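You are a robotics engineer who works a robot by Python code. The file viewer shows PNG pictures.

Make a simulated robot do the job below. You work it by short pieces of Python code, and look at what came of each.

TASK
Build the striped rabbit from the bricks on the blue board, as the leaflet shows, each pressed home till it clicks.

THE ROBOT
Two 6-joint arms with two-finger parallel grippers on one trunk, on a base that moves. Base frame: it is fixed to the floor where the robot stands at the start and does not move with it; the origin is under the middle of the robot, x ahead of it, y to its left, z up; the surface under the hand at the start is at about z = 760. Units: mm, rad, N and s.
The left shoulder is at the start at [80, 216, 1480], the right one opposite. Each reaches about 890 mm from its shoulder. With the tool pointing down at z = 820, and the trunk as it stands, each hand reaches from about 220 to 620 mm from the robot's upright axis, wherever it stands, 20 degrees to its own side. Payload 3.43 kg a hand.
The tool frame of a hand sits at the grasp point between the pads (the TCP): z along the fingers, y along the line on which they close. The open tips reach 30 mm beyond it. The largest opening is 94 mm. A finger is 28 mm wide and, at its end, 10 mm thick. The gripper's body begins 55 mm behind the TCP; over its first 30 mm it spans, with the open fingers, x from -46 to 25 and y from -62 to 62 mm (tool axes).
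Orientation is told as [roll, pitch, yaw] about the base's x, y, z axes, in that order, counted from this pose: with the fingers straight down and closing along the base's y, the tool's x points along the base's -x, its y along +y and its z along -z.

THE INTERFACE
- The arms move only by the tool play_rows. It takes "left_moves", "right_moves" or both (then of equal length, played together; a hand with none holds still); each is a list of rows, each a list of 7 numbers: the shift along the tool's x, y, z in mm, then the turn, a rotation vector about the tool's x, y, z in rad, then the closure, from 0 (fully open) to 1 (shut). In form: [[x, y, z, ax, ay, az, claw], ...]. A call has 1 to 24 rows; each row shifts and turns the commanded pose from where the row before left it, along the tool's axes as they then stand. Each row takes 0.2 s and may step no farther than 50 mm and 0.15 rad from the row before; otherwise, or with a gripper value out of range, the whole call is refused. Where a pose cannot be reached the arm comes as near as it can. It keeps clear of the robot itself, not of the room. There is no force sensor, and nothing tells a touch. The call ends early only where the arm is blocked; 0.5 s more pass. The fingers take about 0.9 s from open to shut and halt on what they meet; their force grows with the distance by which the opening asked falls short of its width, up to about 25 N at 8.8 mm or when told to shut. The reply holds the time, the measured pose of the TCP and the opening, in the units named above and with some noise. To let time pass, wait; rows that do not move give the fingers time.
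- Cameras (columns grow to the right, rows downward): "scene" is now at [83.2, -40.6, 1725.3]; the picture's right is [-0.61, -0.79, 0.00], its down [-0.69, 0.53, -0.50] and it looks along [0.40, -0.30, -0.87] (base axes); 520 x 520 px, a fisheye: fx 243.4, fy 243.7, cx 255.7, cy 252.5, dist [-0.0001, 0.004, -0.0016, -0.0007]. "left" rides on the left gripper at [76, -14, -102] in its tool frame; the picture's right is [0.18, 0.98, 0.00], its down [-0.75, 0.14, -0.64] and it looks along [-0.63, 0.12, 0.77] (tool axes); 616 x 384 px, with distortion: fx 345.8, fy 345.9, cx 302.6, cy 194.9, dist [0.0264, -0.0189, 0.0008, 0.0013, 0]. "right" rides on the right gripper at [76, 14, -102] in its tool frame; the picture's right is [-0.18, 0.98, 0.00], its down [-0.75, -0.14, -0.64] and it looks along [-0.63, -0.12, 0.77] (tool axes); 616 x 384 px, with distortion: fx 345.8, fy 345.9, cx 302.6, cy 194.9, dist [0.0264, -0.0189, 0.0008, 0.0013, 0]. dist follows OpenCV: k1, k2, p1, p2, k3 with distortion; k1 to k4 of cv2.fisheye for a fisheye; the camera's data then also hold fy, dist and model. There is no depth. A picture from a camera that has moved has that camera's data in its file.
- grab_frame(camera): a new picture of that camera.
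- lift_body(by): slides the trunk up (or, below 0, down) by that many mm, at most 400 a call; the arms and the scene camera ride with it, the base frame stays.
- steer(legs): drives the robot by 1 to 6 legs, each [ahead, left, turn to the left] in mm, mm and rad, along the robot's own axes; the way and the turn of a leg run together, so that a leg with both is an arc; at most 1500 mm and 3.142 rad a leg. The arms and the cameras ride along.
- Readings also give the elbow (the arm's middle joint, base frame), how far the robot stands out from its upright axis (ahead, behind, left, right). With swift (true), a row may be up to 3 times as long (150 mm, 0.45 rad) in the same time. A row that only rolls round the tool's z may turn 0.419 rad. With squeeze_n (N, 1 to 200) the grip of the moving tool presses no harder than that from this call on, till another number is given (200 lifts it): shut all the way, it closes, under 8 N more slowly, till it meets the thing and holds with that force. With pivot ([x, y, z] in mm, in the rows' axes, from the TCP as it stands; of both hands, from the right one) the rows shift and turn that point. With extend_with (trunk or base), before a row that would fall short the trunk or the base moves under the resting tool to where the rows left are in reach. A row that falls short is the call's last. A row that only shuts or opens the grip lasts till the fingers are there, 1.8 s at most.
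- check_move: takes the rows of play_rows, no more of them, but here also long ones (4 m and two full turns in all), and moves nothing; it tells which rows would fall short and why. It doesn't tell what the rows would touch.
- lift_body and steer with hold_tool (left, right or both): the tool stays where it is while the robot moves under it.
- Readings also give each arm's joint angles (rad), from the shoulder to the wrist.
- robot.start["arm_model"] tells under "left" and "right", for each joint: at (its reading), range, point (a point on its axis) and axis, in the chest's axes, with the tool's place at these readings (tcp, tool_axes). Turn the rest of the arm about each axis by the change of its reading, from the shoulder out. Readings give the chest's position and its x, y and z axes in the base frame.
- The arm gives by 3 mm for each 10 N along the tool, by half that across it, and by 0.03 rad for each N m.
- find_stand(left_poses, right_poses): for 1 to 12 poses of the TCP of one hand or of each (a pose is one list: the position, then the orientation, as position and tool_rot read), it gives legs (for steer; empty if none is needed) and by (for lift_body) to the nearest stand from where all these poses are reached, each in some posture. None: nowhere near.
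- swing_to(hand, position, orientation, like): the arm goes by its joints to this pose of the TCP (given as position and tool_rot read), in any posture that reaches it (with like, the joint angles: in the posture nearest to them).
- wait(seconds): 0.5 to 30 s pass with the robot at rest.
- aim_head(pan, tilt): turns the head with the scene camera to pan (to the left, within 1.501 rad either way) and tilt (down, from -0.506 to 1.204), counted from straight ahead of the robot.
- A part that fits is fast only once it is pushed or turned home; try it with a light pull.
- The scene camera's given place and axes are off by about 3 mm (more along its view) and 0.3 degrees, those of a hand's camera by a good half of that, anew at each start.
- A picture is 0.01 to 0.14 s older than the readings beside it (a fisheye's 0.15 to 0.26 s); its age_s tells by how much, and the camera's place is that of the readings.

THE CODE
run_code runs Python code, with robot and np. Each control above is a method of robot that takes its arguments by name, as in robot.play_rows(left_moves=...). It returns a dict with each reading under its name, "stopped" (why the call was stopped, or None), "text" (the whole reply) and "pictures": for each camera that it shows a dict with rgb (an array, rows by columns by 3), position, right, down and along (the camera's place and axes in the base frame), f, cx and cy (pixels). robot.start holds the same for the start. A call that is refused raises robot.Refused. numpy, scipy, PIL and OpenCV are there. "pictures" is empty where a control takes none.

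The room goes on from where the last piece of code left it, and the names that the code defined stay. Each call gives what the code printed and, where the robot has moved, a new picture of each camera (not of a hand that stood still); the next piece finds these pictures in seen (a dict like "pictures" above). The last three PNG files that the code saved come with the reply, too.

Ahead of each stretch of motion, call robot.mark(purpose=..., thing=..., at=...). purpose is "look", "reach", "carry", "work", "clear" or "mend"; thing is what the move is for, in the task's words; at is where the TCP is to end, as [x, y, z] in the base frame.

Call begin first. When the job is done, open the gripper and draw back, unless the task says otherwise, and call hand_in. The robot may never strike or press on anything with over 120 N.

Request:
begin()

```text
The code runs in /workdir/runs/start0.
time: 0.0
left_position: [532.9, 92.5, 1048.5]
left_tool_rot: [0.0, -0.002, 0.0]
left_gripper_width: 94.1
left_joint angles: [-0.265, 0.368, 0.0, 1.63, 0.0, -1.998, 0.265]
left_elbow: [237.2, 172.6, 1155.6]
right_position: [529.5, -359.2, 1050.9]
right_tool_rot: [0.0, 0.001, -0.001]
right_gripper_width: 93.9
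right_joint angles: [0.307, 0.372, 0.0, 1.632, 0.0, -2.004, -0.307]
right_elbow: [238.2, -265.3, 1157.7]
trunk travel left (down, up): [-811.0, 29.0]
robot x, y, heading: [-4.0, 3.6, 0.002]
stands out: [581.0, 332.0, 304.0, 420.0]
chest position: [-0.4, 0.4, 1480.7]
chest axes: [[1.0, 0.0, -0.0002], [0.0, 1.0, 0.0001], [0.0002, -0.0001, 1.0]]
head pan, tilt: [-0.654, 1.049]
at 0 s; pictures: scene, right, left
```

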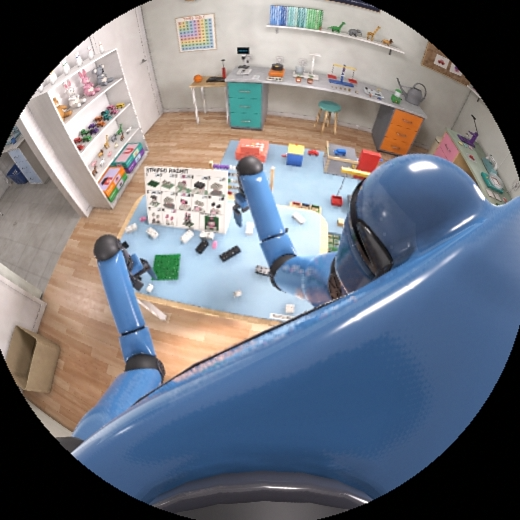

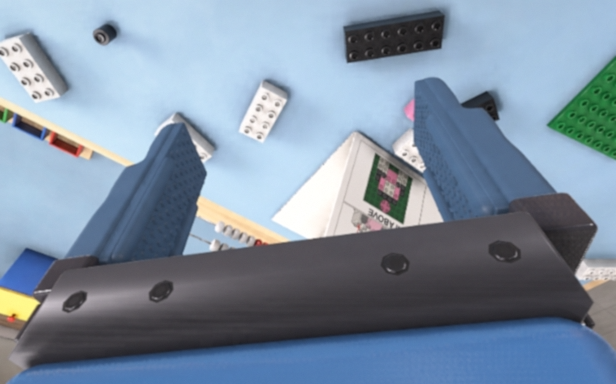

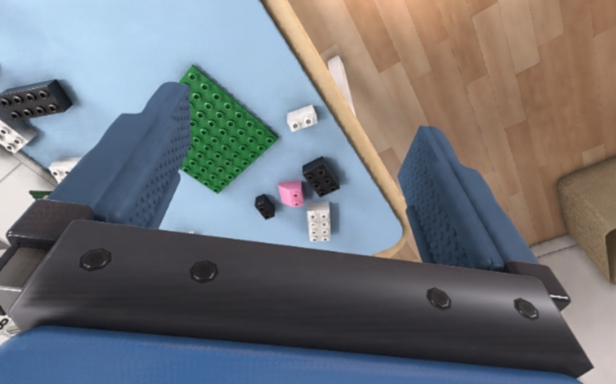

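```python
from PIL import Image
import cv2, json
print(robot.start.keys())
for k,v in robot.start.items():
    if k not in('pictures','text'): print(k, v)
P=robot.start['pictures']
for k,v in P.items():
    print(k,{a:b for a,b in v.items() if a!='rgb'}, v['rgb'].shape)
def crop(p,box,s,name):
    im=Image.fromarray(p['rgb']).crop(box)
    im=im.resize((int(im.width*s),int(im.height*s)),Image.LANCZOS); im.save(name)
crop(P['scene'],(90,130,340,330),5,'a.png')
crop(P['scene'],(135,160,240,240),11,'b.png')
```

```text
dict_keys(['stopped', 'text', 'time', 'left_position', 'left_tool_rot', 'left_gripper_width', 'left_joint angles', 'left_elbow', 'right_position', 'right_tool_rot', 'right_gripper_width', 'right_joint angles', 'right_elbow', 'trunk travel left (down, up)', 'robot x, y, heading', 'stands out', 'chest position', 'chest axes', 'head pan, tilt', 'pictures', 'arm_model'])
stopped None
time 0.0
left_position [532.9, 92.5, 1048.5]
left_tool_rot [0.0, -0.002, 0.0]
left_gripper_width 94.1
left_joint angles [-0.265, 0.368, 0.0, 1.63, 0.0, -1.998, 0.265]
left_elbow [237.2, 172.6, 1155.6]
right_position [529.5, -359.2, 1050.9]
right_tool_rot [0.0, 0.001, -0.001]
right_gripper_width 93.9
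right_joint angles [0.307, 0.372, 0.0, 1.632, 0.0, -2.004, -0.307]
right_elbow [238.2, -265.3, 1157.7]
trunk travel left (down, up) [-811.0, 29.0]
robot x, y, heading [-4.0, 3.6, 0.002]
stands out [581.0, 332.0, 304.0, 420.0]
chest position [-0.4, 0.4, 1480.7]
chest axes [[1.0, 0.0, -0.0002], [0.0, 1.0, 0.0001], [0.0002, -0.0001, 1.0]]
head pan, tilt [-0.654, 1.049]
arm_model {'left': {'at': [-0.26616, 0.36896, 0.0, 1.63049, 0.0, -1.99927, 0.26616], 'range': [[-1.8675, 1.8675], [-1.15192, 2.16421], [0.0, 0.0], [0.03491, 2.56563], [-2.86234, 2.86234], [-2.00713, 2.00713], [-3.00197, 3.00197]], 'point': [[79.6, 215.7, 102.1], [79.6, 215.7, 0.2], [117.5, 205.4, -101.2], [239.1, 172.2, -324.5], [343.1, 143.9, -315.9], [532.6, 92.2, -226.1], [532.6, 92.2, -296.1]], 'axis': [[-0.0002, 0.0001, 1.0], [-0.263, -0.9648, 0.0], [0.0, 0.0, 0.0], [-0.263, -0.9648, 0.0], [-0.8775, 0.2392, -0.4157], [-0.263, -0.9648, -0.0001], [-0.0003, 0.0, 1.0]], 'slides': [False, False, False, False, False, False, False], 'tcp': [532.7, 92.2, -431.1], 'tool_axes': [[-1.0, 0.0, -0.0003], [0.0, 1.0, 0.0], [0.0003, 0.0, -1.0]]}, 'right': {'at': [0.30788, 0.37228, 0.0, 1.63223, -0.00017, -2.00434, -0.30788], 'range': [[-1.8675, 1.8675], [-1.15192, 2.16421], [0.0, 0.0], [0.03491, 2.56563], [-2.86234, 2.86234], [-2.00713, 2.00713], [-3.00197, 3.00197]], 'point': [[79.6, -215.5, 102.1], [79.6, -215.5, 0.2], [117.4, -227.5, -101.0], [238.2, -266.0, -323.9], [340.9, -298.6, -314.7], [527.6, -358.0, -223.9], [527.6, -358.0, -293.9]], 'axis': [[0.0002, -0.0001, -1.0], [-0.3031, -0.953, 0.0], [0.0, 0.0, 0.0], [-0.3031, -0.953, 0.0], [0.8646, -0.275, 0.4204], [-0.3031, -0.953, 0.0001], [0.0003, -0.0002, -1.0]], 'slides': [False, False, False, False, False, False, False], 'tcp': [527.7, -358.0, -428.9], 'tool_axes':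 [[-1.0, 0.0001, -0.0003], [0.0001, 1.0, -0.0002], [0.0003, -0.0002, -1.0]]}}
scene {'position': array([  83.2,  -40.6, 1725.3]), 'right': array([-6.084e-01, -7.936e-01,  1.000e-04]), 'down': array([-0.6883,  0.5276, -0.4979]), 'along': array([ 0.3951, -0.303 , -0.8672]), 'f': 243.4, 'cx': 255.7, 'cy': 252.5, 'fy': 243.7, 'dist': array([-0.0001,  0.004 , -0.0016, -0.0007]), 'model': 'fisheye', 'age_s': 0.205} (520, 520, 3)
right {'position': array([ 452.8, -344. , 1152.1]), 'right': array([1.843e-01, 9.829e-01, 5.000e-04]), 'down': array([ 0.7535, -0.1417,  0.642 ]), 'along': array([ 0.6311, -0.118 , -0.7667]), 'f': 345.8, 'cx': 302.6, 'cy': 194.9, 'fy': 345.9, 'dist': array([ 0.0264, -0.0189,  0.0008,  0.0013,  0.    ]), 'model': 'radial', 'age_s': 0.026} (384, 616, 3)
left {'position': array([ 457.1,   76.1, 1149.5]), 'right': array([-1.839e-01,  9.829e-01,  1.000e-04]), 'down': array([0.7535, 0.1409, 0.6422]), 'along': array([ 0.6312,  0.1182, -0.7665]), 'f': 345.8, 'cx': 302.6, 'cy': 194.9, 'fy': 345.9, 'dist': array([ 0.0264, -0.0189,  0.0008,  0.0013,  0.    ]), 'model': 'radial', 'age_s': 0.039} (384, 616, 3)
at 0 s; pictures: a.png, b.png
```

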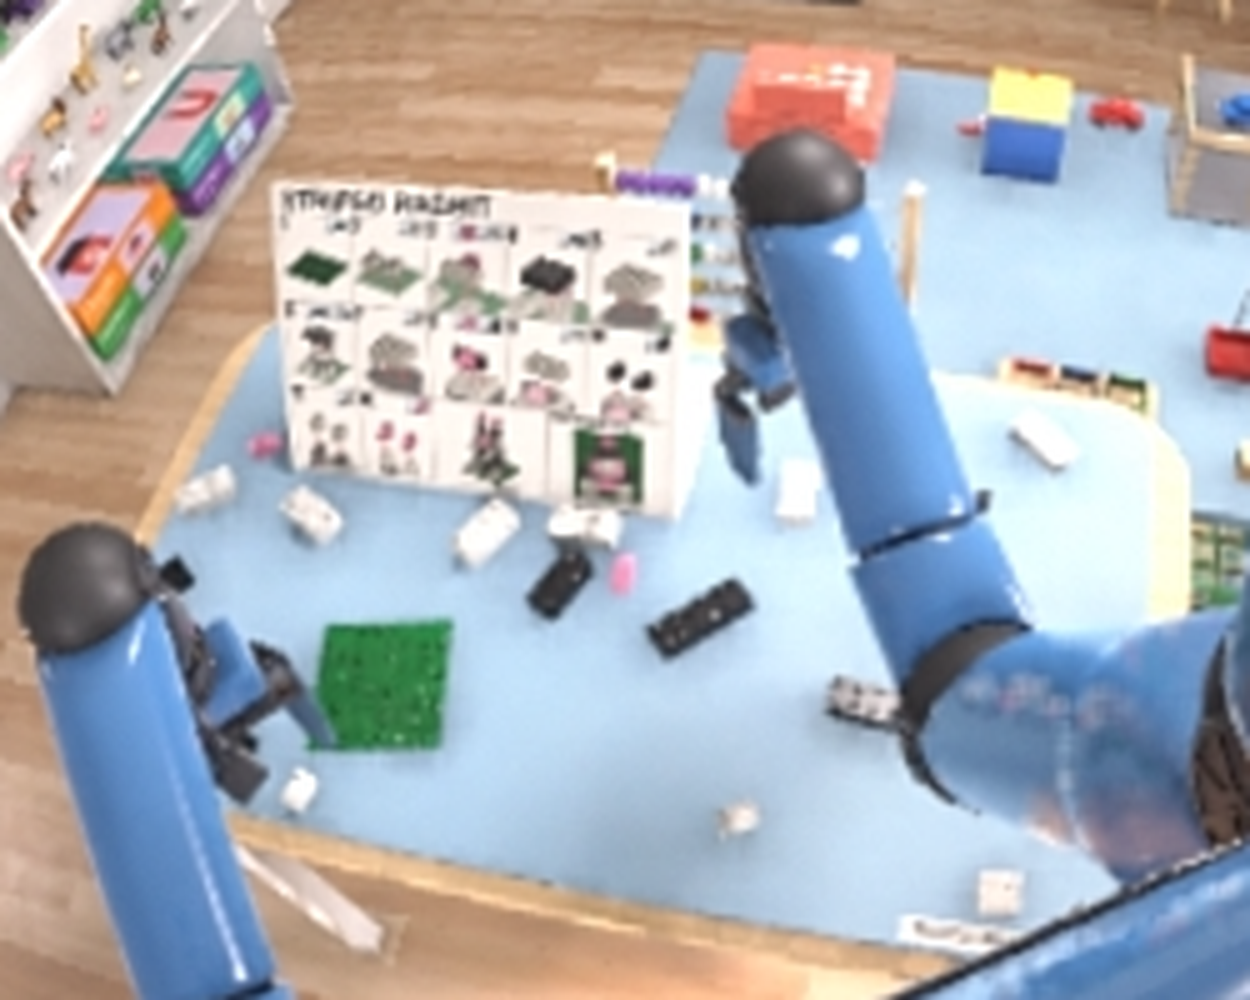

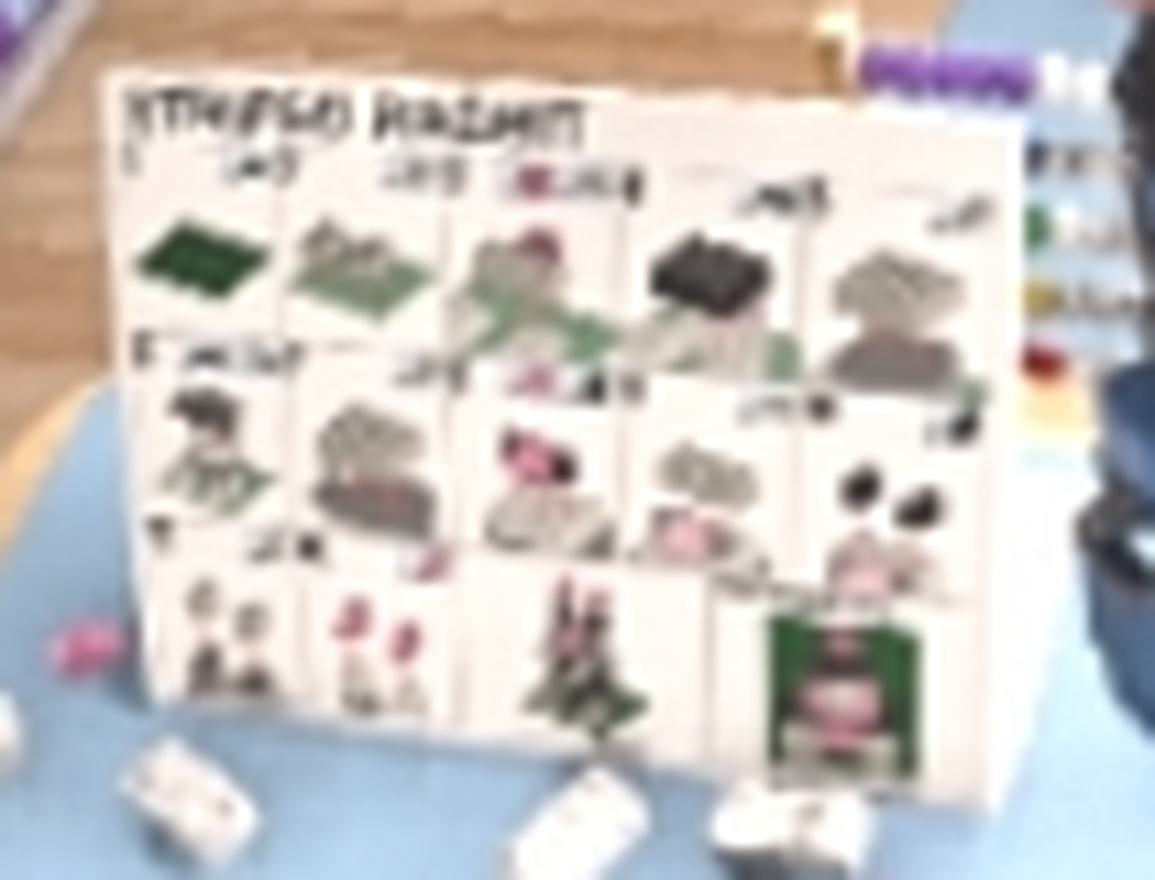

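```python
import numpy as np, time
from scipy.spatial.transform import Rotation as Rot
from PIL import ImageDraw
def camR(p):
    R=np.array([p['right'],p['down'],p['along']],float).T
    u,s,vt=np.linalg.svd(R); return u@vt
def proj(p,X):
    X=np.asarray(X,float); sh=X.shape[:-1]
    c=(X.reshape(-1,3)-p['position'])@camR(p)
    d=p['dist']
    if p.get('model')=='fisheye':
        r=np.hypot(c[:,0],c[:,1]); th=np.arctan2(r,c[:,2])
        td=th*(1+d[0]*th**2+d[1]*th**4+d[2]*th**6+d[3]*th**8)
        s=td/np.maximum(r,1e-9); x=c[:,0]*s;y=c[:,1]*s
    else:
        z=np.maximum(c[:,2],1e-3); a=c[:,0]/z;b=c[:,1]/z; r2=np.minimum(a*a+b*b,2.0)
        k=1+d[0]*r2+d[1]*r2*r2+d[4]*r2**3
        x=a*k+2*d[2]*a*b+d[3]*(r2+2*a*a); y=b*k+d[2]*(r2+2*b*b)+2*d[3]*a*b
    return np.stack([x*p['f']+p['cx'],y*p['fy']+p['cy']],-1).reshape(sh+(2,))
def ray(p,uv):
    uv=np.asarray(uv,float).reshape(-1,1,2)
    K=np.array([[p['f'],0,p['cx']],[0,p['fy'],p['cy']],[0,0,1]])
    if p.get('model')=='fisheye': n=cv2.fisheye.undistortPoints(uv,K,np.array(p['dist']))
    else: n=cv2.undistortPoints(uv,K,np.array(p['dist']))
    n=n.reshape(-1,2); d=np.c_[n,np.ones(len(n))]@camR(p).T
    return d/np.linalg.norm(d,axis=1,keepdims=True)
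def onz(p,uv,z):
    d=ray(p,uv); t=(z-p['position'][2])/d[:,2]
    return (p['position']+d*t[:,None]).squeeze()
def tri(obs):
    A=np.zeros((3,3));b=np.zeros(3)
    for p,uv in obs:
        d=ray(p,uv)[0];M=np.eye(3)-np.outer(d,d);A+=M;b+=M@p['position']
    X=np.linalg.solve(A,b)
    return X,[np.round(proj(p,X)-uv,1) for p,uv in obs]
def warp(p,O,U,V,w,h,s):
    u,v=np.meshgrid(np.arange(int(w*s))/s,np.arange(int(h*s))/s)
    X=np.asarray(O)+u[...,None]*np.asarray(U)+v[...,None]*np.asarray(V)
    m=proj(p,X).astype(np.float32)
    return cv2.remap(p['rgb'],m[...,0],m[...,1],cv2.INTER_CUBIC)
def ortho(p,x0,x1,y0,y1,z,s,grid=50):
    im=Image.fromarray(warp(p,[x1,y1,z],[0,-1,0],[-1,0,0],y1-y0,x1-x0,s)); d=ImageDraw.Draw(im)
    if grid:
        for x in np.arange(np.ceil(x0/grid)*grid,x1,grid):
            d.line([(0,(x1-x)*s),(12,(x1-x)*s)],fill='red'); d.text((14,(x1-x)*s-5),str(int(x)),fill='red')
            for y in np.arange(np.ceil(y0/grid)*grid,y1,grid):
                a,b=(y1-y)*s,(x1-x)*s; d.line([(a-3,b),(a+3,b)],fill='red');d.line([(a,b-3),(a,b+3)],fill='red')
        for y in np.arange(np.ceil(y0/grid)*grid,y1,grid):
            d.text(((y1-y)*s-10,2),str(int(y)),fill='red')
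    return im
S0,L0,R0=P['scene'],P['left'],P['right']
ortho(S0,0,1000,-850,350,760,1.1).save('a.png')
ortho(L0,400,950,-350,300,760,1.8).save('b.png')
ortho(R0,400,950,-750,0,760,1.6).save('c.png')
# plate corners
print(tri([(L0,(193,66)),(S0,(90+440/5,130+745/5))]))
print(tri([(L0,(279,138)),(S0,(90+310/5,130+748/5))]))
print(tri([(L0,(217,192)),(S0,(90+325/5,130+625/5))]))
print(tri([(R0,(548,125)),(S0,(90+452/5,130+620/5))]))
```

```text
(array([614.69747866, -18.07280676, 772.37085483]), [array([-2.1,  3.2]), array([0.1, 0.9])])
(array([694.09995904,  87.23348117, 759.55204651]), [array([-1.5,  2.8]), array([0.2, 0.9])])
(array([801.74136917,  13.8861698 , 759.74548401]), [array([0.9, 3.3]), array([0.8, 0.6])])
(array([714.54752298, -90.49947648, 776.89804939]), [array([0.3, 4.3]), array([0.6, 1. ])])
at 0 s; pictures: a.png, b.png, c.png
```

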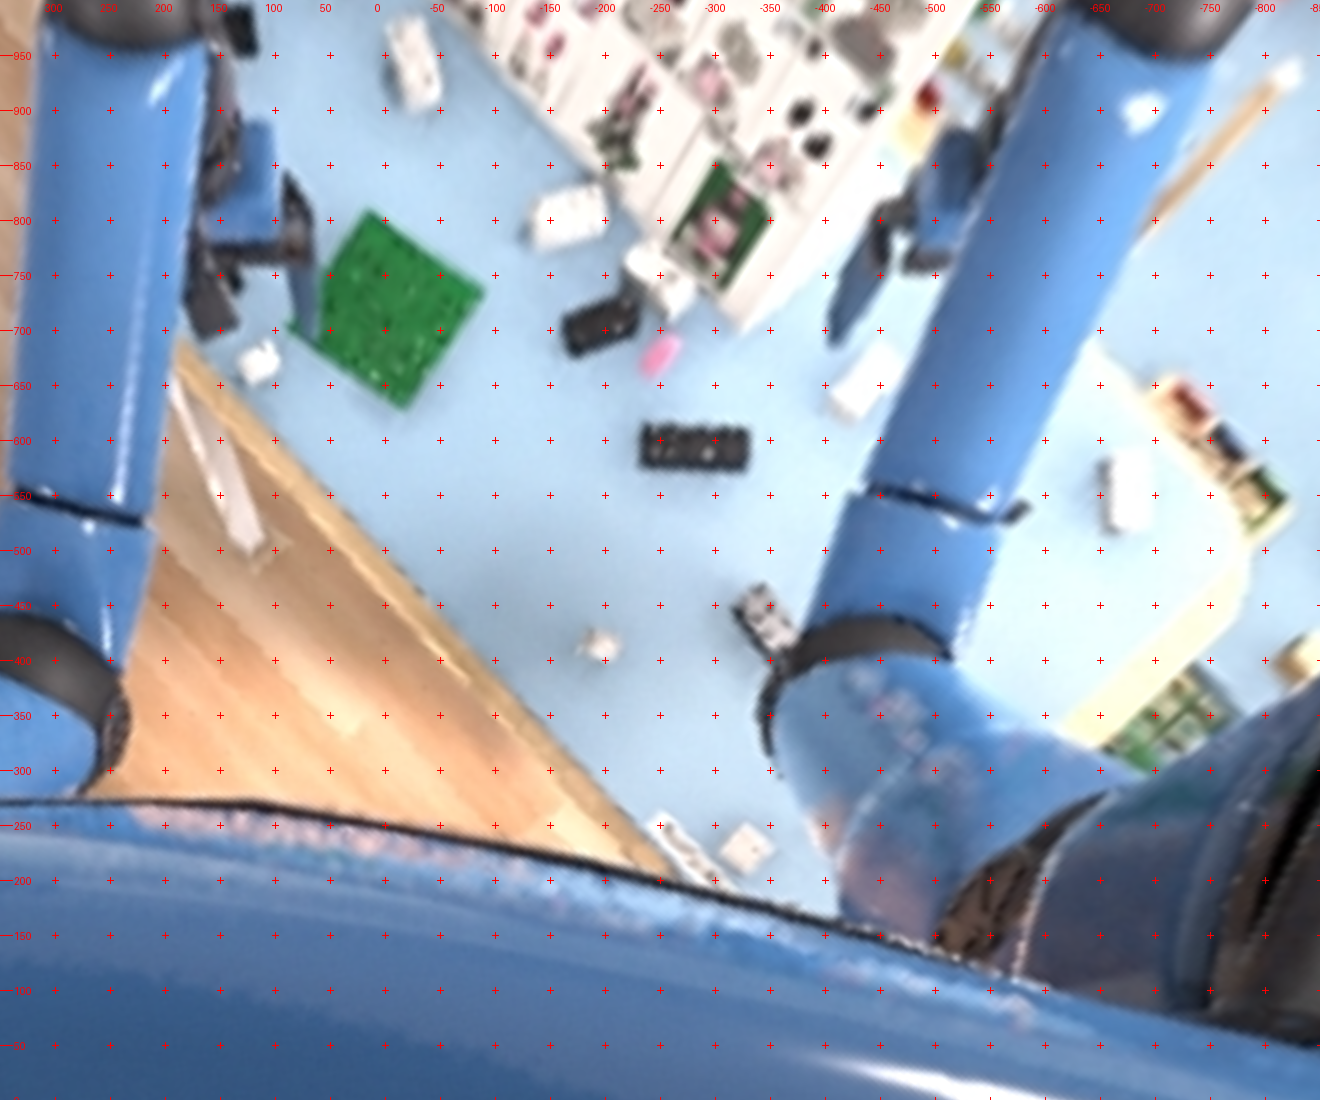

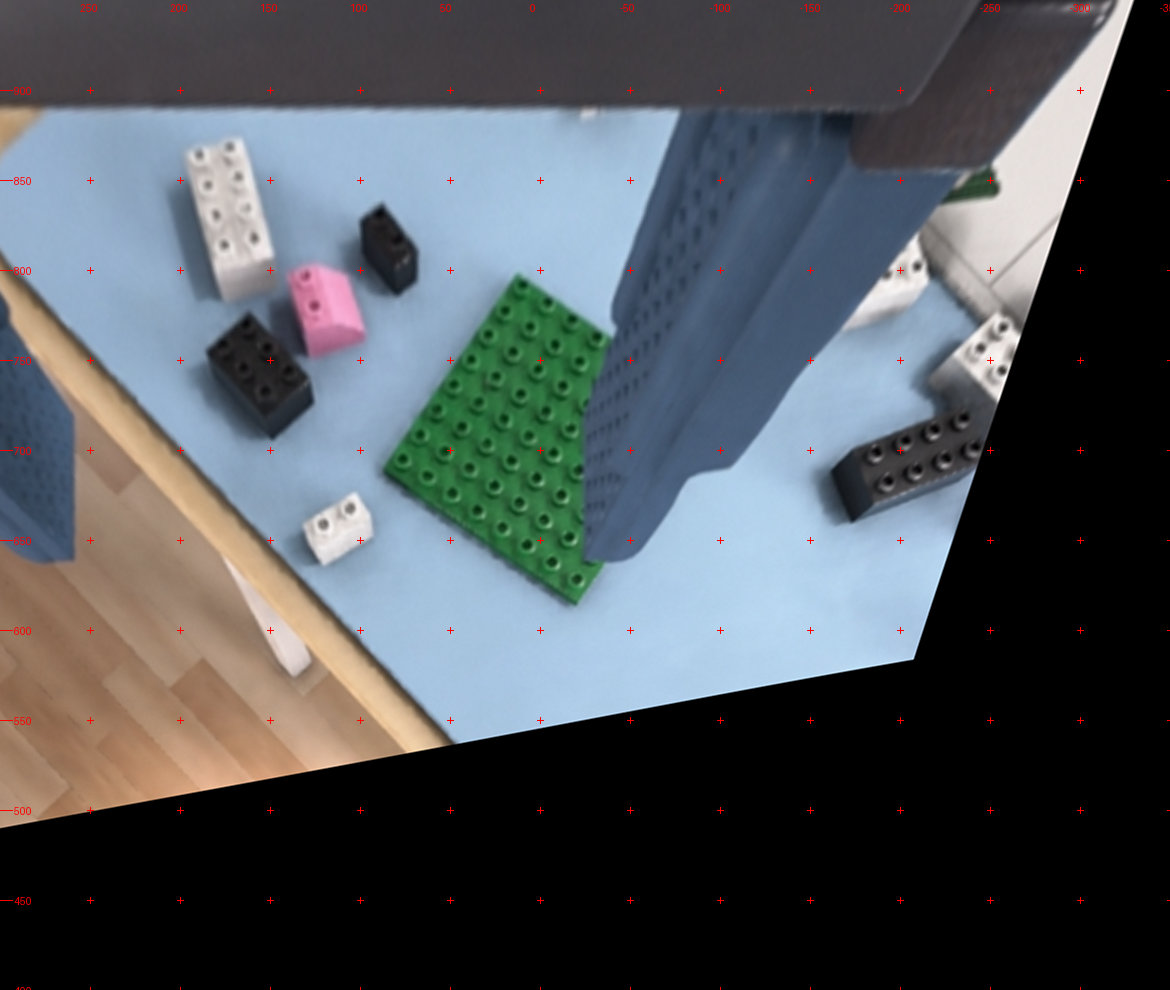

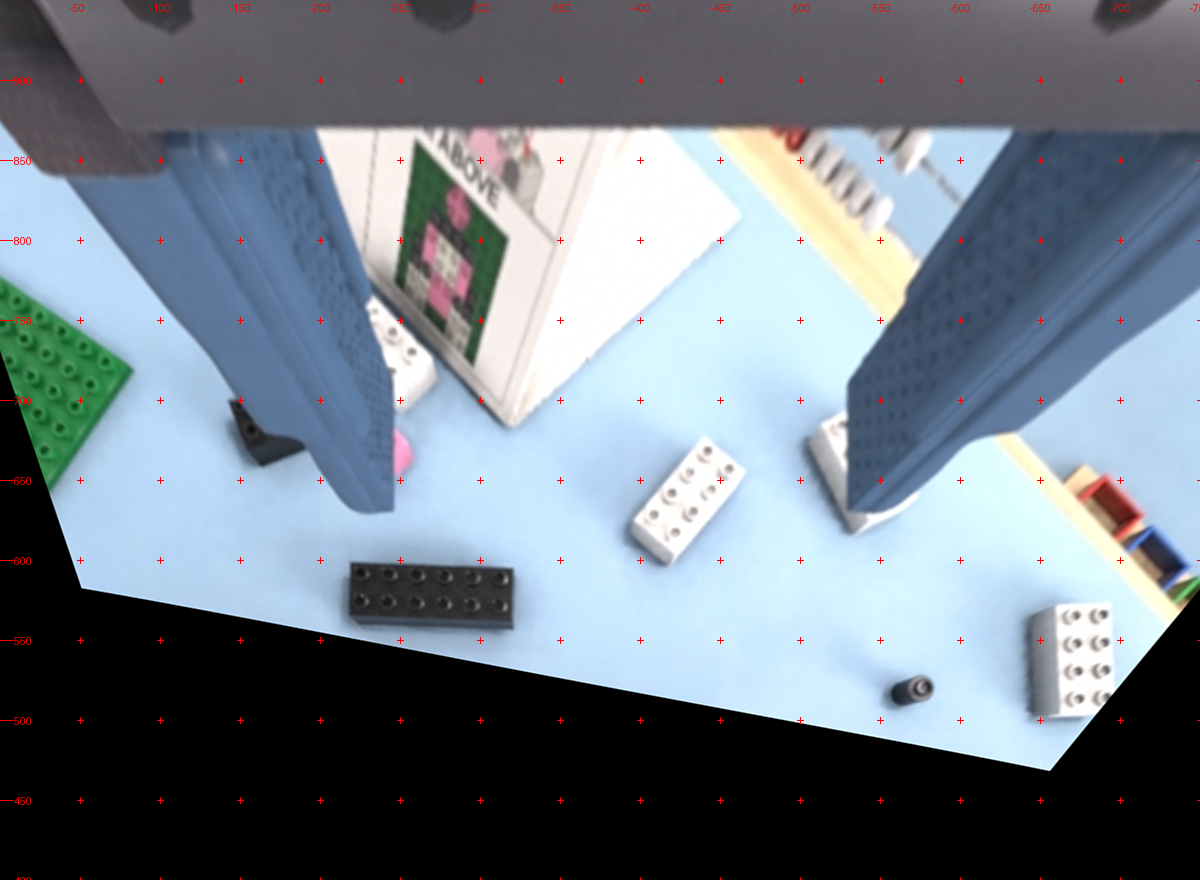

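```python
def sc(a,b): return (90+a/5-0.4,130+b/5-0.4)
print('leg foot',onz(S0,sc(378,940),0))
print('leg', tri([(S0,sc(378,940)),(L0,(333,58))]))
for n,uv in dict(e1=(235,840),e2=(560,910),e3=(880,975),far1=(935,372),far2=(1130,405),r1=(1190,500),r2=(1190,600),l1=(240,345),l2=(140,530)).items():
    print(n,onz(S0,sc(*uv),760).round())
BL=onz(S0,sc(292,468),760);BR=onz(S0,sc(672,517),760);print(BL,BR)
print('topR?',onz(R0,(357,131),760),onz(R0,(272,220),760))
for z in (950,980,1010,1040,1070):
    print(z,onz(S0,sc(272,184),z).round(),onz(S0,sc(690,203),z).round())
ortho(S0,-200,1400,-1000,700,760,0.7,100).save('a.png')
Image.fromarray(S0['rgb']).resize((1300,1300),Image.LANCZOS).save('b.png')
print(robot.start['text'])
```

```text
leg foot [835.67293246 243.18816055   0.        ]
leg (array([765.56240896, 218.4724671 , 160.34516304]), [array([-0.2,  0.1]), array([-0.6, -0. ])])
e1 [664. 191. 760.]
e2 [435. -28. 760.]
e3 [ 234. -207.  760.]
far1 [ 689. -644.  760.]
far2 [ 533. -782.  760.]
r1 [ 409. -744.  760.]
r2 [ 328. -658.  760.]
l1 [1236.  -48.  760.]
l2 [1059.  149.  760.]
[1013.73927745  -32.54696219  760.        ] [ 702.30988486 -322.31207663  760.        ]
topR? [ 683.61821019 -316.32725376  760.        ] [ 817.2710844  -461.17472323  760.        ]
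950 [1225. -159.  950.] [ 881. -482.  950.]
980 [1181. -155.  980.] [ 850. -465.  980.]
1010 [1136. -150. 1010.] [ 819. -448. 1010.]
1040 [1092. -145. 1040.] [ 788. -430. 1040.]
1070 [1048. -141. 1070.] [ 757. -413. 1070.]
time: 0.0
left_position: [532.9, 92.5, 1048.5]
left_tool_rot: [0.0, -0.002, 0.0]
left_gripper_width: 94.1
left_joint angles: [-0.265, 0.368, 0.0, 1.63, 0.0, -1.998, 0.265]
left_elbow: [237.2, 172.6, 1155.6]
right_position: [529.5, -359.2, 1050.9]
right_tool_rot: [0.0, 0.001, -0.001]
right_gripper_width: 93.9
right_joint angles: [0.307, 0.372, 0.0, 1.632, 0.0, -2.004, -0.307]
right_elbow: [238.2, -265.3, 1157.7]
trunk travel left (down, up): [-811.0, 29.0]
robot x, y, heading: [-4.0, 3.6, 0.002]
stands out: [581.0, 332.0, 304.0, 420.0]
chest position: [-0.4, 0.4, 1480.7]
chest axes: [[1.0, 0.0, -0.0002], [0.0, 1.0, 0.0001], [0.0002, -0.0001, 1.0]]
head pan, tilt: [-0.654, 1.049]
at 0 s; pictures: a.png, b.png
```

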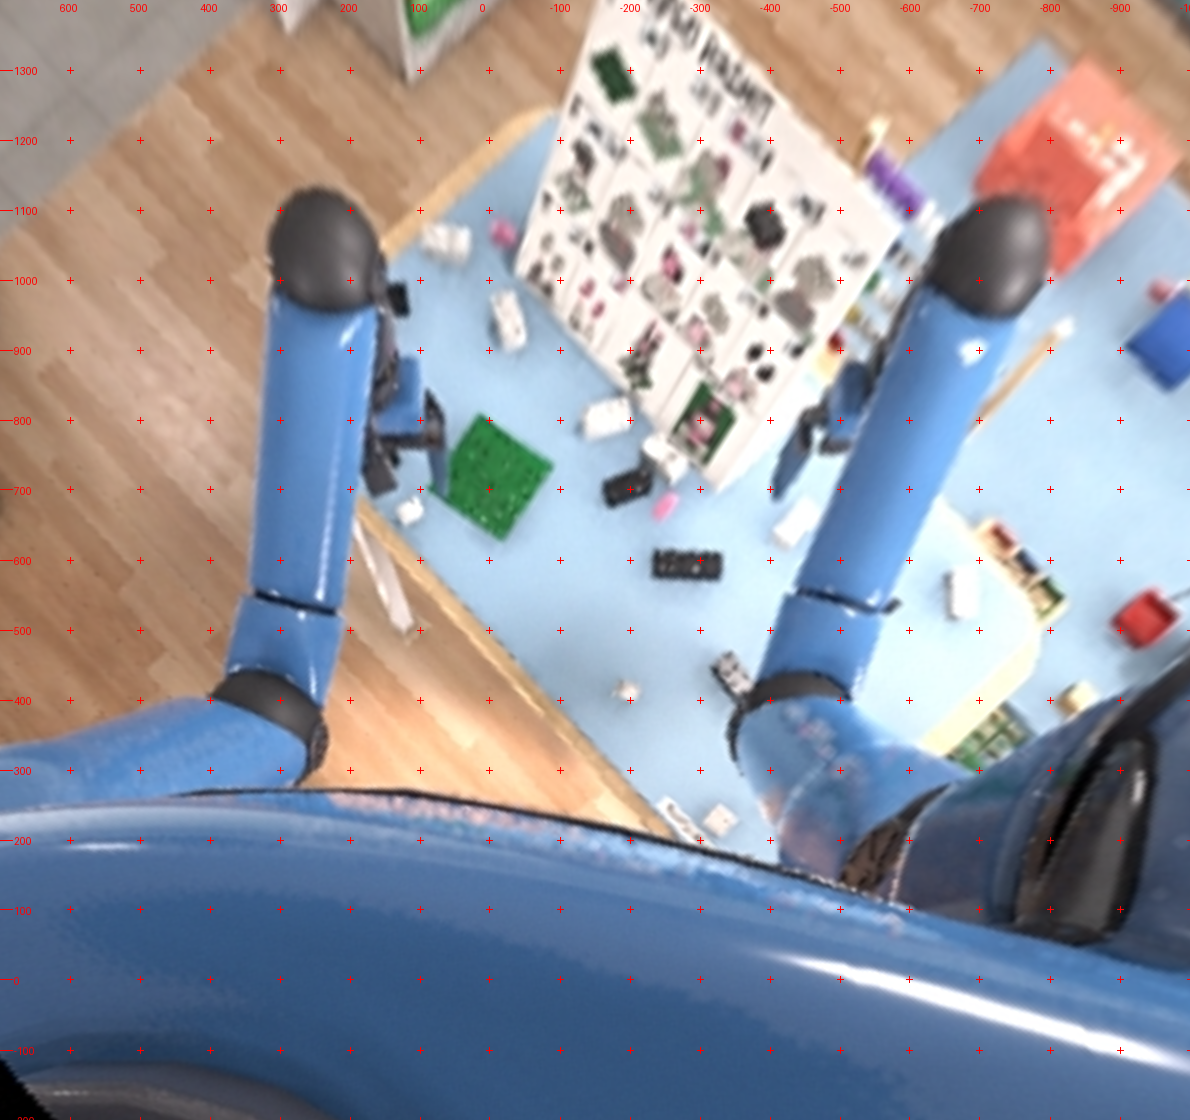

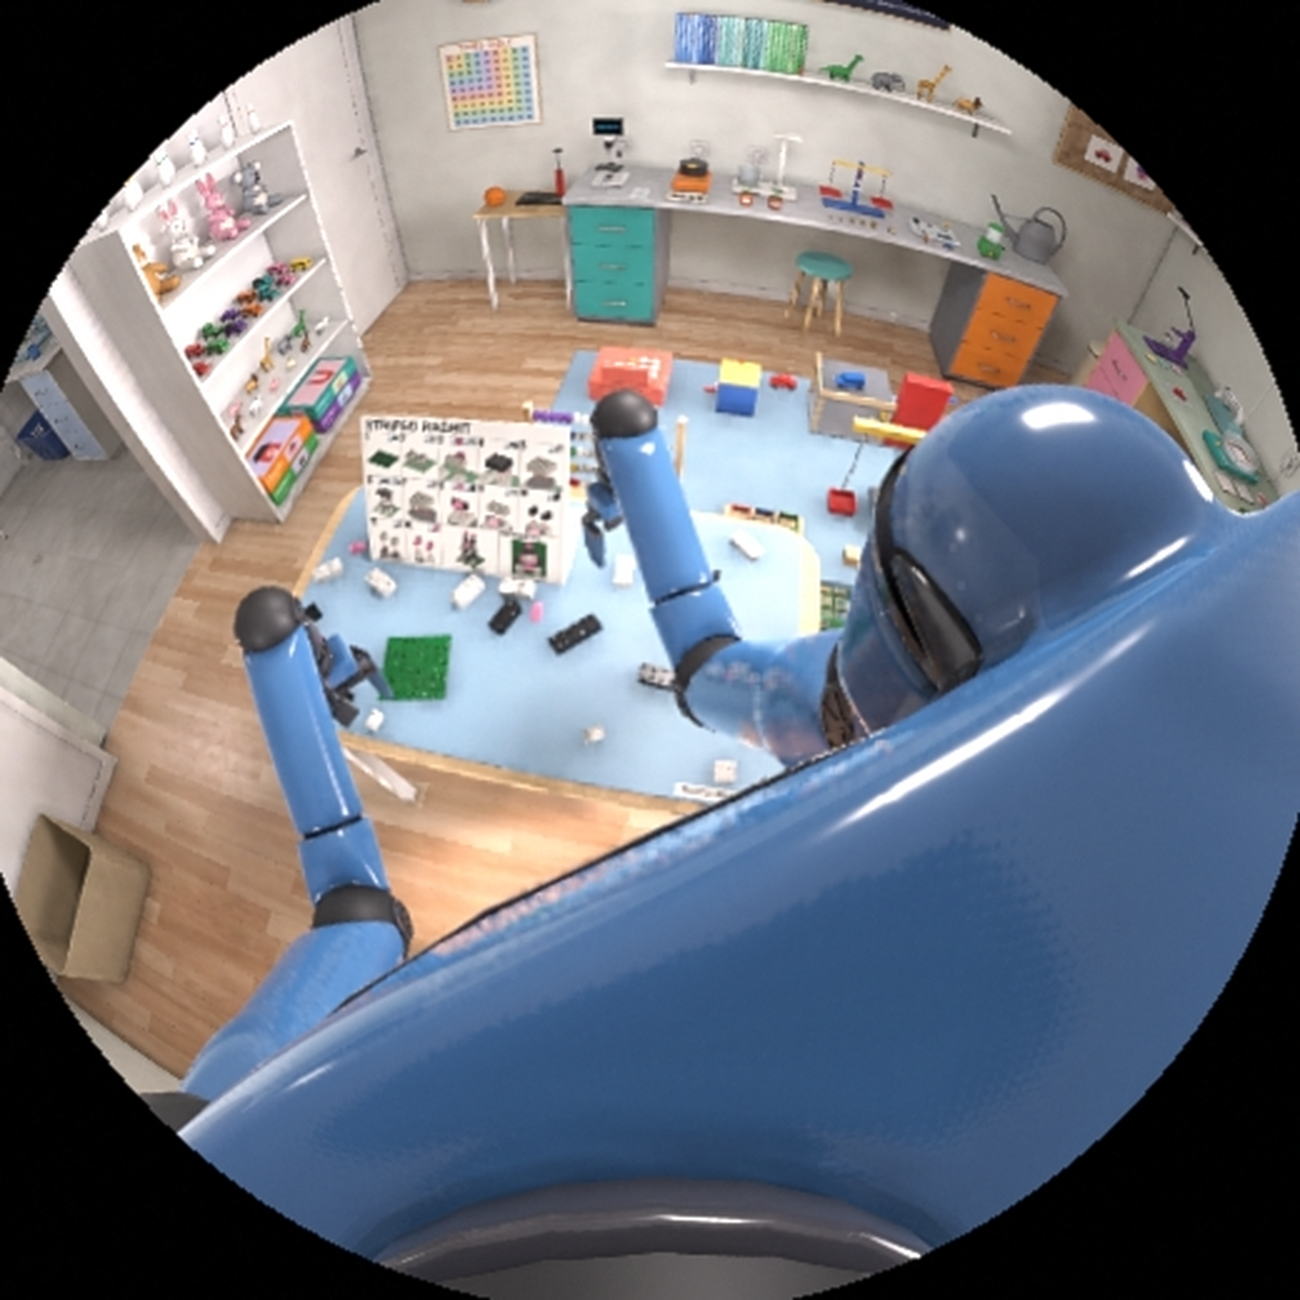

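```python
ortho(S0,-600,1800,-900,1600,0,0.45,200).save('a.png')
for n,uv in dict(box1=(150,860),box2=(125,982),wall=(180,1085),door=(110,760)).items():
    print(n,onz(S0,np.array(uv)/2.5,0).round())
TH=-0.824
def T2B(n,t,z=None):
    x=n*np.cos(TH)-t*np.sin(TH); y=n*np.sin(TH)+t*np.cos(TH)
    return np.array([x,y]) if z is None else np.array([x,y,z])
def B2T(X):
    X=np.asarray(X,float); o=X.copy()
    o[...,0]=X[...,0]*np.cos(TH)+X[...,1]*np.sin(TH); o[...,1]=-X[...,0]*np.sin(TH)+X[...,1]*np.cos(TH)
    return o
print(robot.find_stand(left_poses=[list(T2B(481,520,820))+[0,0,TH], list(T2B(690,800,792))+[0,0,TH]], right_poses=[list(T2B(481,520,900))+[0,0,TH],list(T2B(700,130,792))+[0,0,TH]])['text'])
```

```text
box1 [1177. 1265.    0.]
box2 [ 843. 1590.    0.]
wall [ 437. 1536.    0.]
door [1664. 1341.    0.]
legs: None
by: None
at 0 s; pictures: scene, a.png
```

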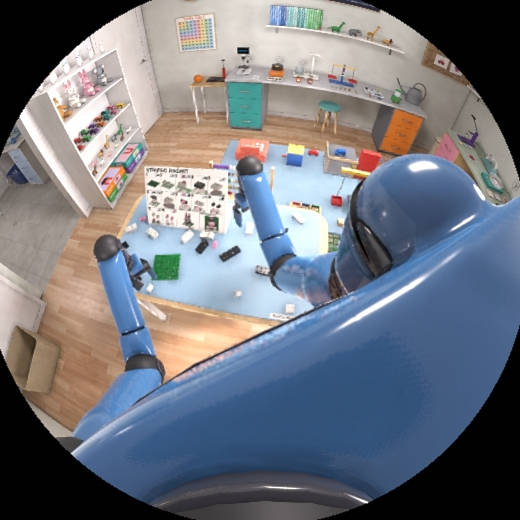

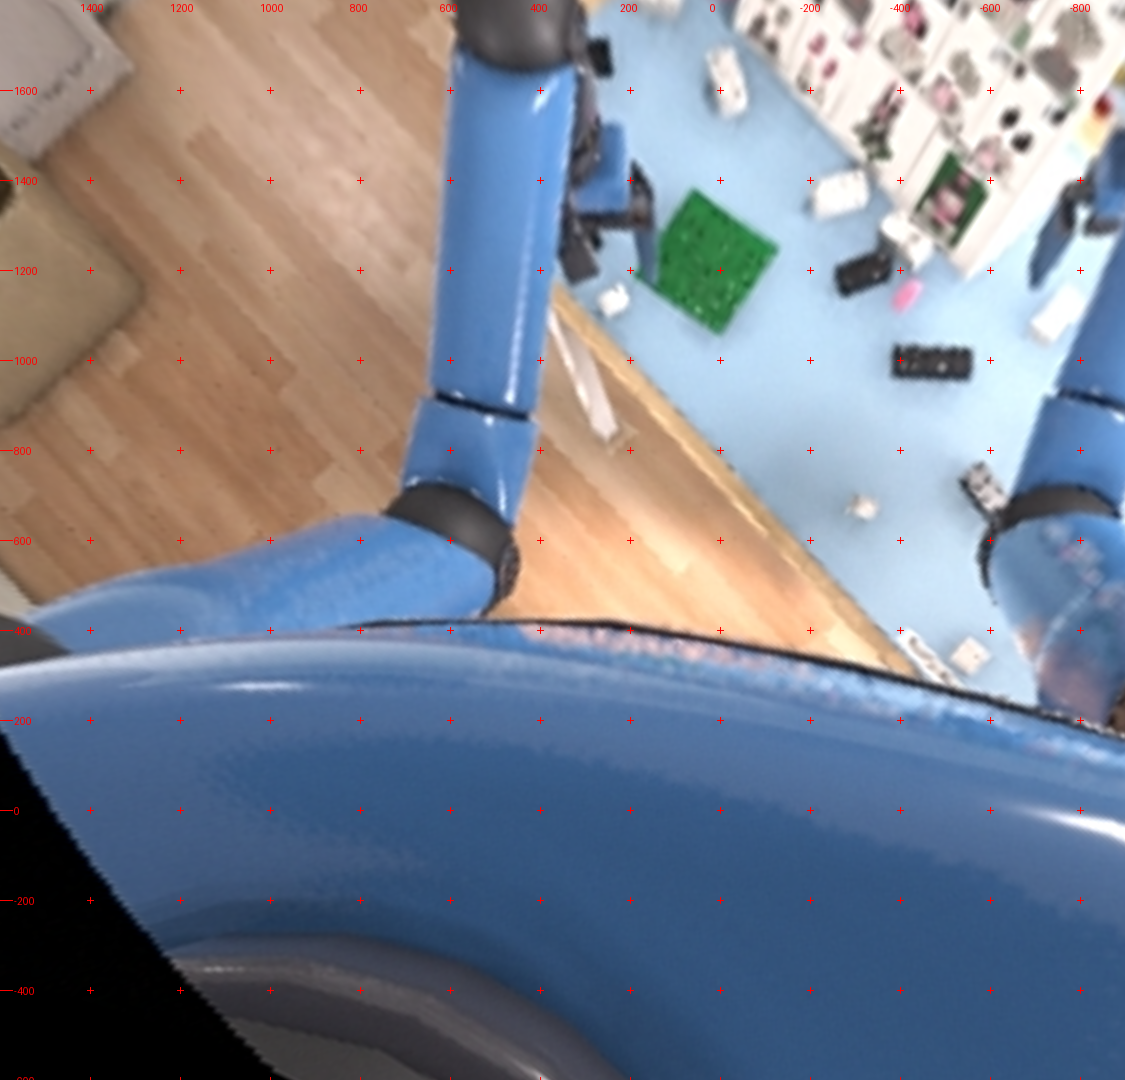

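```python
def fs(hand,poses):
    r=robot.find_stand(**{hand+'_poses':[list(map(float,T2B(*p[:3])))+[0,0,TH+(p[3] if len(p)>3 else 0)] for p in poses]})
    return r['legs'],r['by']
def leg_end(legs,x=0,y=0,h=0):
    for a,l,t in legs:
        if abs(t)<1e-6: dx,dy=a,l
        else: dx=(np.sin(t)*a-(1-np.cos(t))*l)/t; dy=((1-np.cos(t))*a+np.sin(t)*l)/t
        x+=dx*np.cos(h)-dy*np.sin(h); y+=dx*np.sin(h)+dy*np.cos(h); h+=t
    return B2T([x,y]).round(),round(h-TH,2)
for hand,p in [('right',[(859,-59,792)]),('right',[(859,300,792)]),('right',[(900,400,792)]),('left',[(690,800,792)]),('left',[(780,500,792)]),('right',[(950,300,792)]),('right',[(1000,300,792)])]:
    l,b=fs(hand,p); print(hand,p,l,b, leg_end(l) if l is not None else None)
```

```text
right [(859, -59, 792)] [[150.0, 0.0, 0.0]] -300.0 (array([102., 110.]), 0.82)
right [(859, 300, 792)] [[300.0, 75.0, 0.0], [0.0, 0.0, 0.262]] -200.0 (array([149., 271.]), 1.09)
right [(900, 400, 792)] [[375.0, 150.0, 0.0], [0.0, 0.0, 0.262]] -300.0 (array([145., 377.]), 1.09)
left [(690, 800, 792)] [[375.0, 150.0, 0.0], [0.0, 0.0, -1.047]] -200.0 (array([145., 377.]), -0.22)
left [(780, 500, 792)] [[300.0, 75.0, 0.0], [0.0, 0.0, -1.571]] -200.0 (array([149., 271.]), -0.75)
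right [(950, 300, 792)] [[300.0, 75.0, 0.0], [0.0, 0.0, 0.262]] -300.0 (array([149., 271.]), 1.09)
right [(1000, 300, 792)] [[300.0, 75.0, 0.0], [0.0, 0.0, 0.262]] -400.0 (array([149., 271.]), 1.09)
at 0 s; pictures: scene
```

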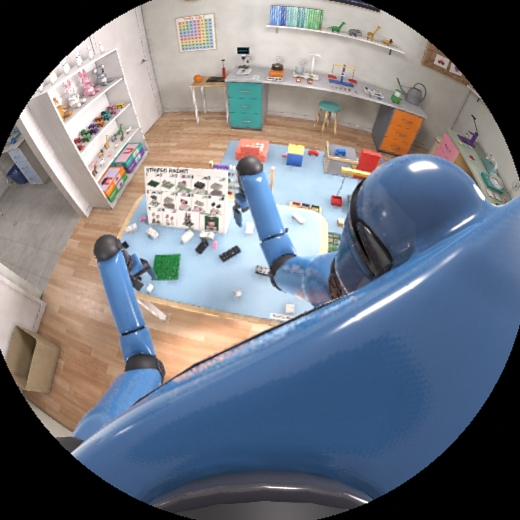

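```python
goal=T2B(90,380); t=TH
V=np.array([[np.sin(t),-(1-np.cos(t))],[1-np.cos(t),np.sin(t)]])/t
a,l=np.linalg.solve(V,goal); print(a,l)
robot.mark(purpose='look',thing='leaflet and bricks on the blue board',at=[float(v) for v in T2B(623,472,1048)])
r=robot.steer(legs=[[float(a),float(l),t]]); print(r['text'])
r=robot.aim_head(pan=0.0,tilt=1.0); print(r['text'])
```

```text
241.4091062716757 321.1717820359643
time: 3.1
left_position: [775.5, -119.1, 1049.0]
left_tool_rot: [0.0, 0.001, -0.804]
left_gripper_width: 94.1
left_joint angles: [-0.265, 0.368, 0.0, 1.63, 0.0, -2.0, 0.265]
left_elbow: [627.9, 146.8, 1153.7]
right_position: [447.7, -429.5, 1050.8]
right_tool_rot: [-0.001, -0.001, -0.803]
right_gripper_width: 93.9
right_joint angles: [0.307, 0.372, 0.0, 1.632, 0.0, -2.005, -0.307]
right_elbow: [314.2, -156.7, 1157.8]
trunk travel left (down, up): [-811.0, 29.0]
robot x, y, heading: [339.0, 201.1, -0.806]
stands out: [580.0, 384.0, 364.0, 421.0]
chest position: [339.1, 200.4, 1479.3]
chest axes: [[0.695, -0.719, 0.0007], [0.719, 0.695, 0.0005], [-0.0009, 0.0001, 1.0]]
head pan, tilt: [-0.654, 1.049]
time: 4.5
left_position: [777.6, -120.6, 1047.9]
left_tool_rot: [0.0, 0.001, -0.804]
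left_gripper_width: 94.1
left_joint angles: [-0.265, 0.368, 0.0, 1.63, 0.0, -1.998, 0.265]
left_elbow: [627.9, 146.8, 1153.7]
right_position: [449.8, -430.1, 1050.2]
right_tool_rot: [-0.001, -0.001, -0.803]
right_gripper_width: 93.9
right_joint angles: [0.307, 0.372, 0.0, 1.632, 0.0, -2.005, -0.307]
right_elbow: [314.4, -155.5, 1155.5]
trunk travel left (down, up): [-811.0, 29.0]
robot x, y, heading: [339.1, 201.0, -0.806]
stands out: [581.0, 383.0, 364.0, 420.0]
chest position: [341.3, 198.6, 1479.3]
chest axes: [[0.6953, -0.7187, -0.0002], [0.7187, 0.6953, 0.0001], [0.0001, -0.0002, 1.0]]
head pan, tilt: [-0.002, 1.002]
at 5 s; pictures: scene, right, left
```

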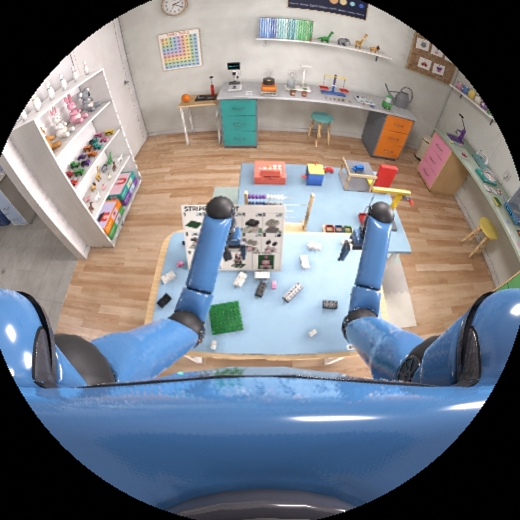

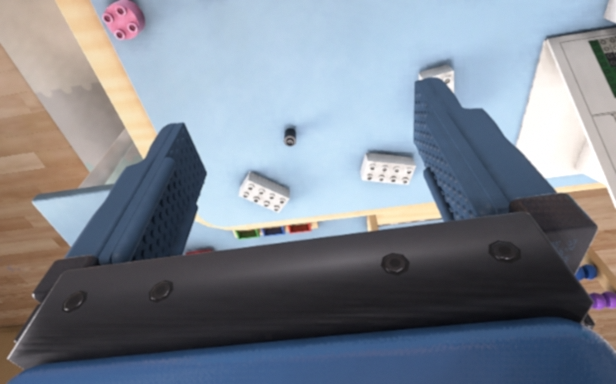

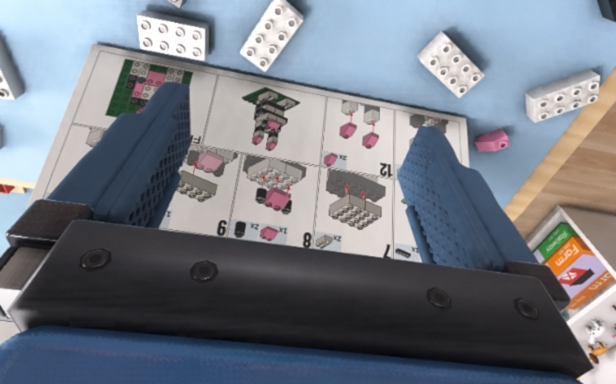

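```python
RT=Rot.from_euler('z',-TH).as_matrix()   # base->table
R0m=np.diag([-1.,1,-1])
def toT(p):
    q=dict(p)
    for k in('position','right','down','along'): q[k]=RT@np.asarray(p[k],float)
    return q
def poseT(r,h):
    return RT@np.array(r[h+'_position']), RT@Rot.from_euler('xyz',r[h+'_tool_rot']).as_matrix()@R0m
t0=time.time()
rs=[robot.grab_frame(camera='left') for i in range(8)]
print(time.time()-t0, rs[0].keys())
print(rs[0]['text'])
for r in rs: print(r.get('time'),r.get('left_position'),r.get('left_tool_rot'),r['pictures']['left']['position'],r['pictures']['left']['along'],r.get('chest position'))
S1=toT(seen['scene']);L1=toT(seen['left']);R1=toT(seen['right'])
ortho(S1,280,1000,-250,950,770,1.2).save('a.png')
```

```text
4.377660036087036 dict_keys(['stopped', 'text', 'taken', 'pictures'])
taken
None None None [ 715.2  -76.3 1150.5] [ 0.5241 -0.3709 -0.7666] None
None None None [ 715.2  -76.3 1150.5] [ 0.5241 -0.3709 -0.7666] None
None None None [ 715.2  -76.3 1150.5] [ 0.5241 -0.3709 -0.7666] None
None None None [ 715.2  -76.3 1150.5] [ 0.5241 -0.3709 -0.7666] None
None None None [ 715.2  -76.3 1150.5] [ 0.5241 -0.3709 -0.7666] None
None None None [ 715.2  -76.3 1150.5] [ 0.5241 -0.3709 -0.7666] None
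None None None [ 715.2  -76.3 1150.5] [ 0.5241 -0.3709 -0.7666] None
None None None [ 715.2  -76.3 1150.5] [ 0.5241 -0.3709 -0.7666] None
at 5 s; pictures: a.png
```

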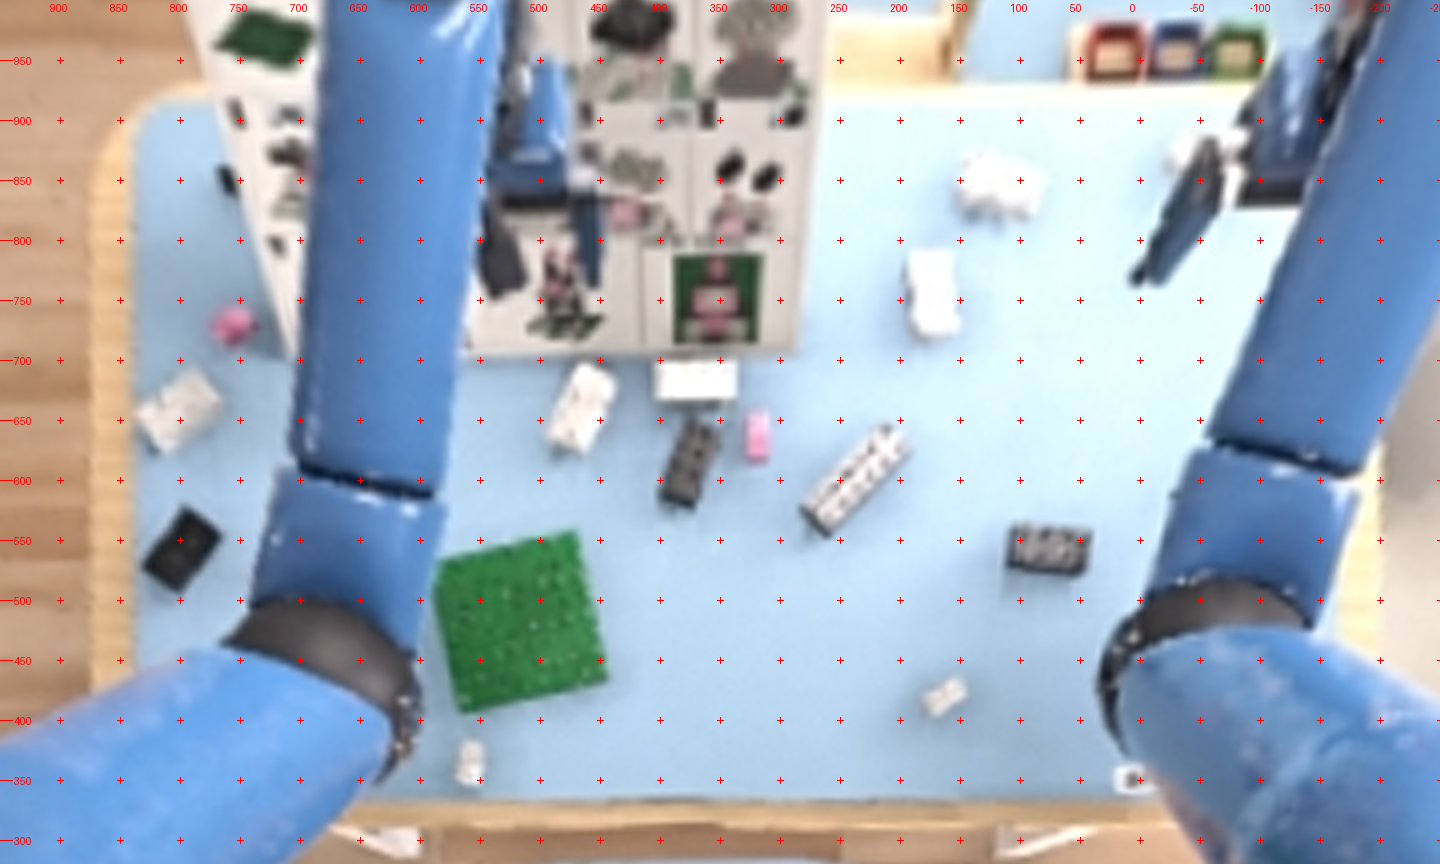

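```python
def grab(cam,n=4):
    ps=[robot.grab_frame(camera=cam)['pictures'][cam] for i in range(n)]
    q=toT(ps[-1]); q['rgb']=np.mean([p['rgb'].astype(float) for p in ps],0).round().astype(np.uint8); q['cam']=cam
    return q
L1=toT(rs[-1]['pictures']['left']); L1['rgb']=np.mean([r['pictures']['left']['rgb'].astype(float) for r in rs],0).round().astype(np.uint8)
print(np.std([r['pictures']['left']['rgb'].astype(float) for r in rs],0).mean())
print(onz(L1,(467,118),760),onz(L1,(95,44),760))
print(tri([(S1,(283,204)),(toT(S0),sc(690,203))]), tri([(S1,(182,206)),(toT(S0),sc(272,184))]))
tl=np.radians(29)
LU=np.array([0,-1.,0]); LV=np.array([-np.sin(tl),0,-np.cos(tl)]); LO=np.array([700,725,760])-LV*310
Image.fromarray(warp(L1,LO,LU,LV,450,320,3)).save('a.png')
for nm,r_,p_ in [('s',robot.start,robot.start['pictures']),('n',r,None)][:1]:
    for h in('left','right'):
        p,Rm=poseT(r_,h); q=toT(p_[h]); print(h,Rm.T@(q['position']-p), Rm.T@camR(q))
```

```text
5.706090887312627
[698.84407742 713.68086787 760.        ] [700.78481511 278.84453214 760.        ]
(array([ 867.6900625 ,  291.28670643, 1025.46361665]), [array([-0.,  0.]), array([ 0., -0.])]) (array([ 835.09046682,  692.61566154, 1049.64725593]), [array([ 0.1, -0.5]), array([-0.1,  0.4])])
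left [  75.59784853  -16.4        -101.1513979 ] [[ 1.83910041e-01 -7.54762633e-01 -6.29690769e-01]
 [ 9.82942961e-01  1.40903242e-01  1.18192266e-01]
 [-4.81634904e-04 -6.40686854e-01  7.67802138e-01]]
right [  76.81632327   15.12329241 -101.12323425] [[-1.83360332e-01 -7.52994443e-01 -6.31963890e-01]
 [ 9.83045529e-01 -1.40901917e-01 -1.17337708e-01]
 [-6.90282039e-04 -6.42764357e-01  7.66063643e-01]]
at 5 s; pictures: a.png
```

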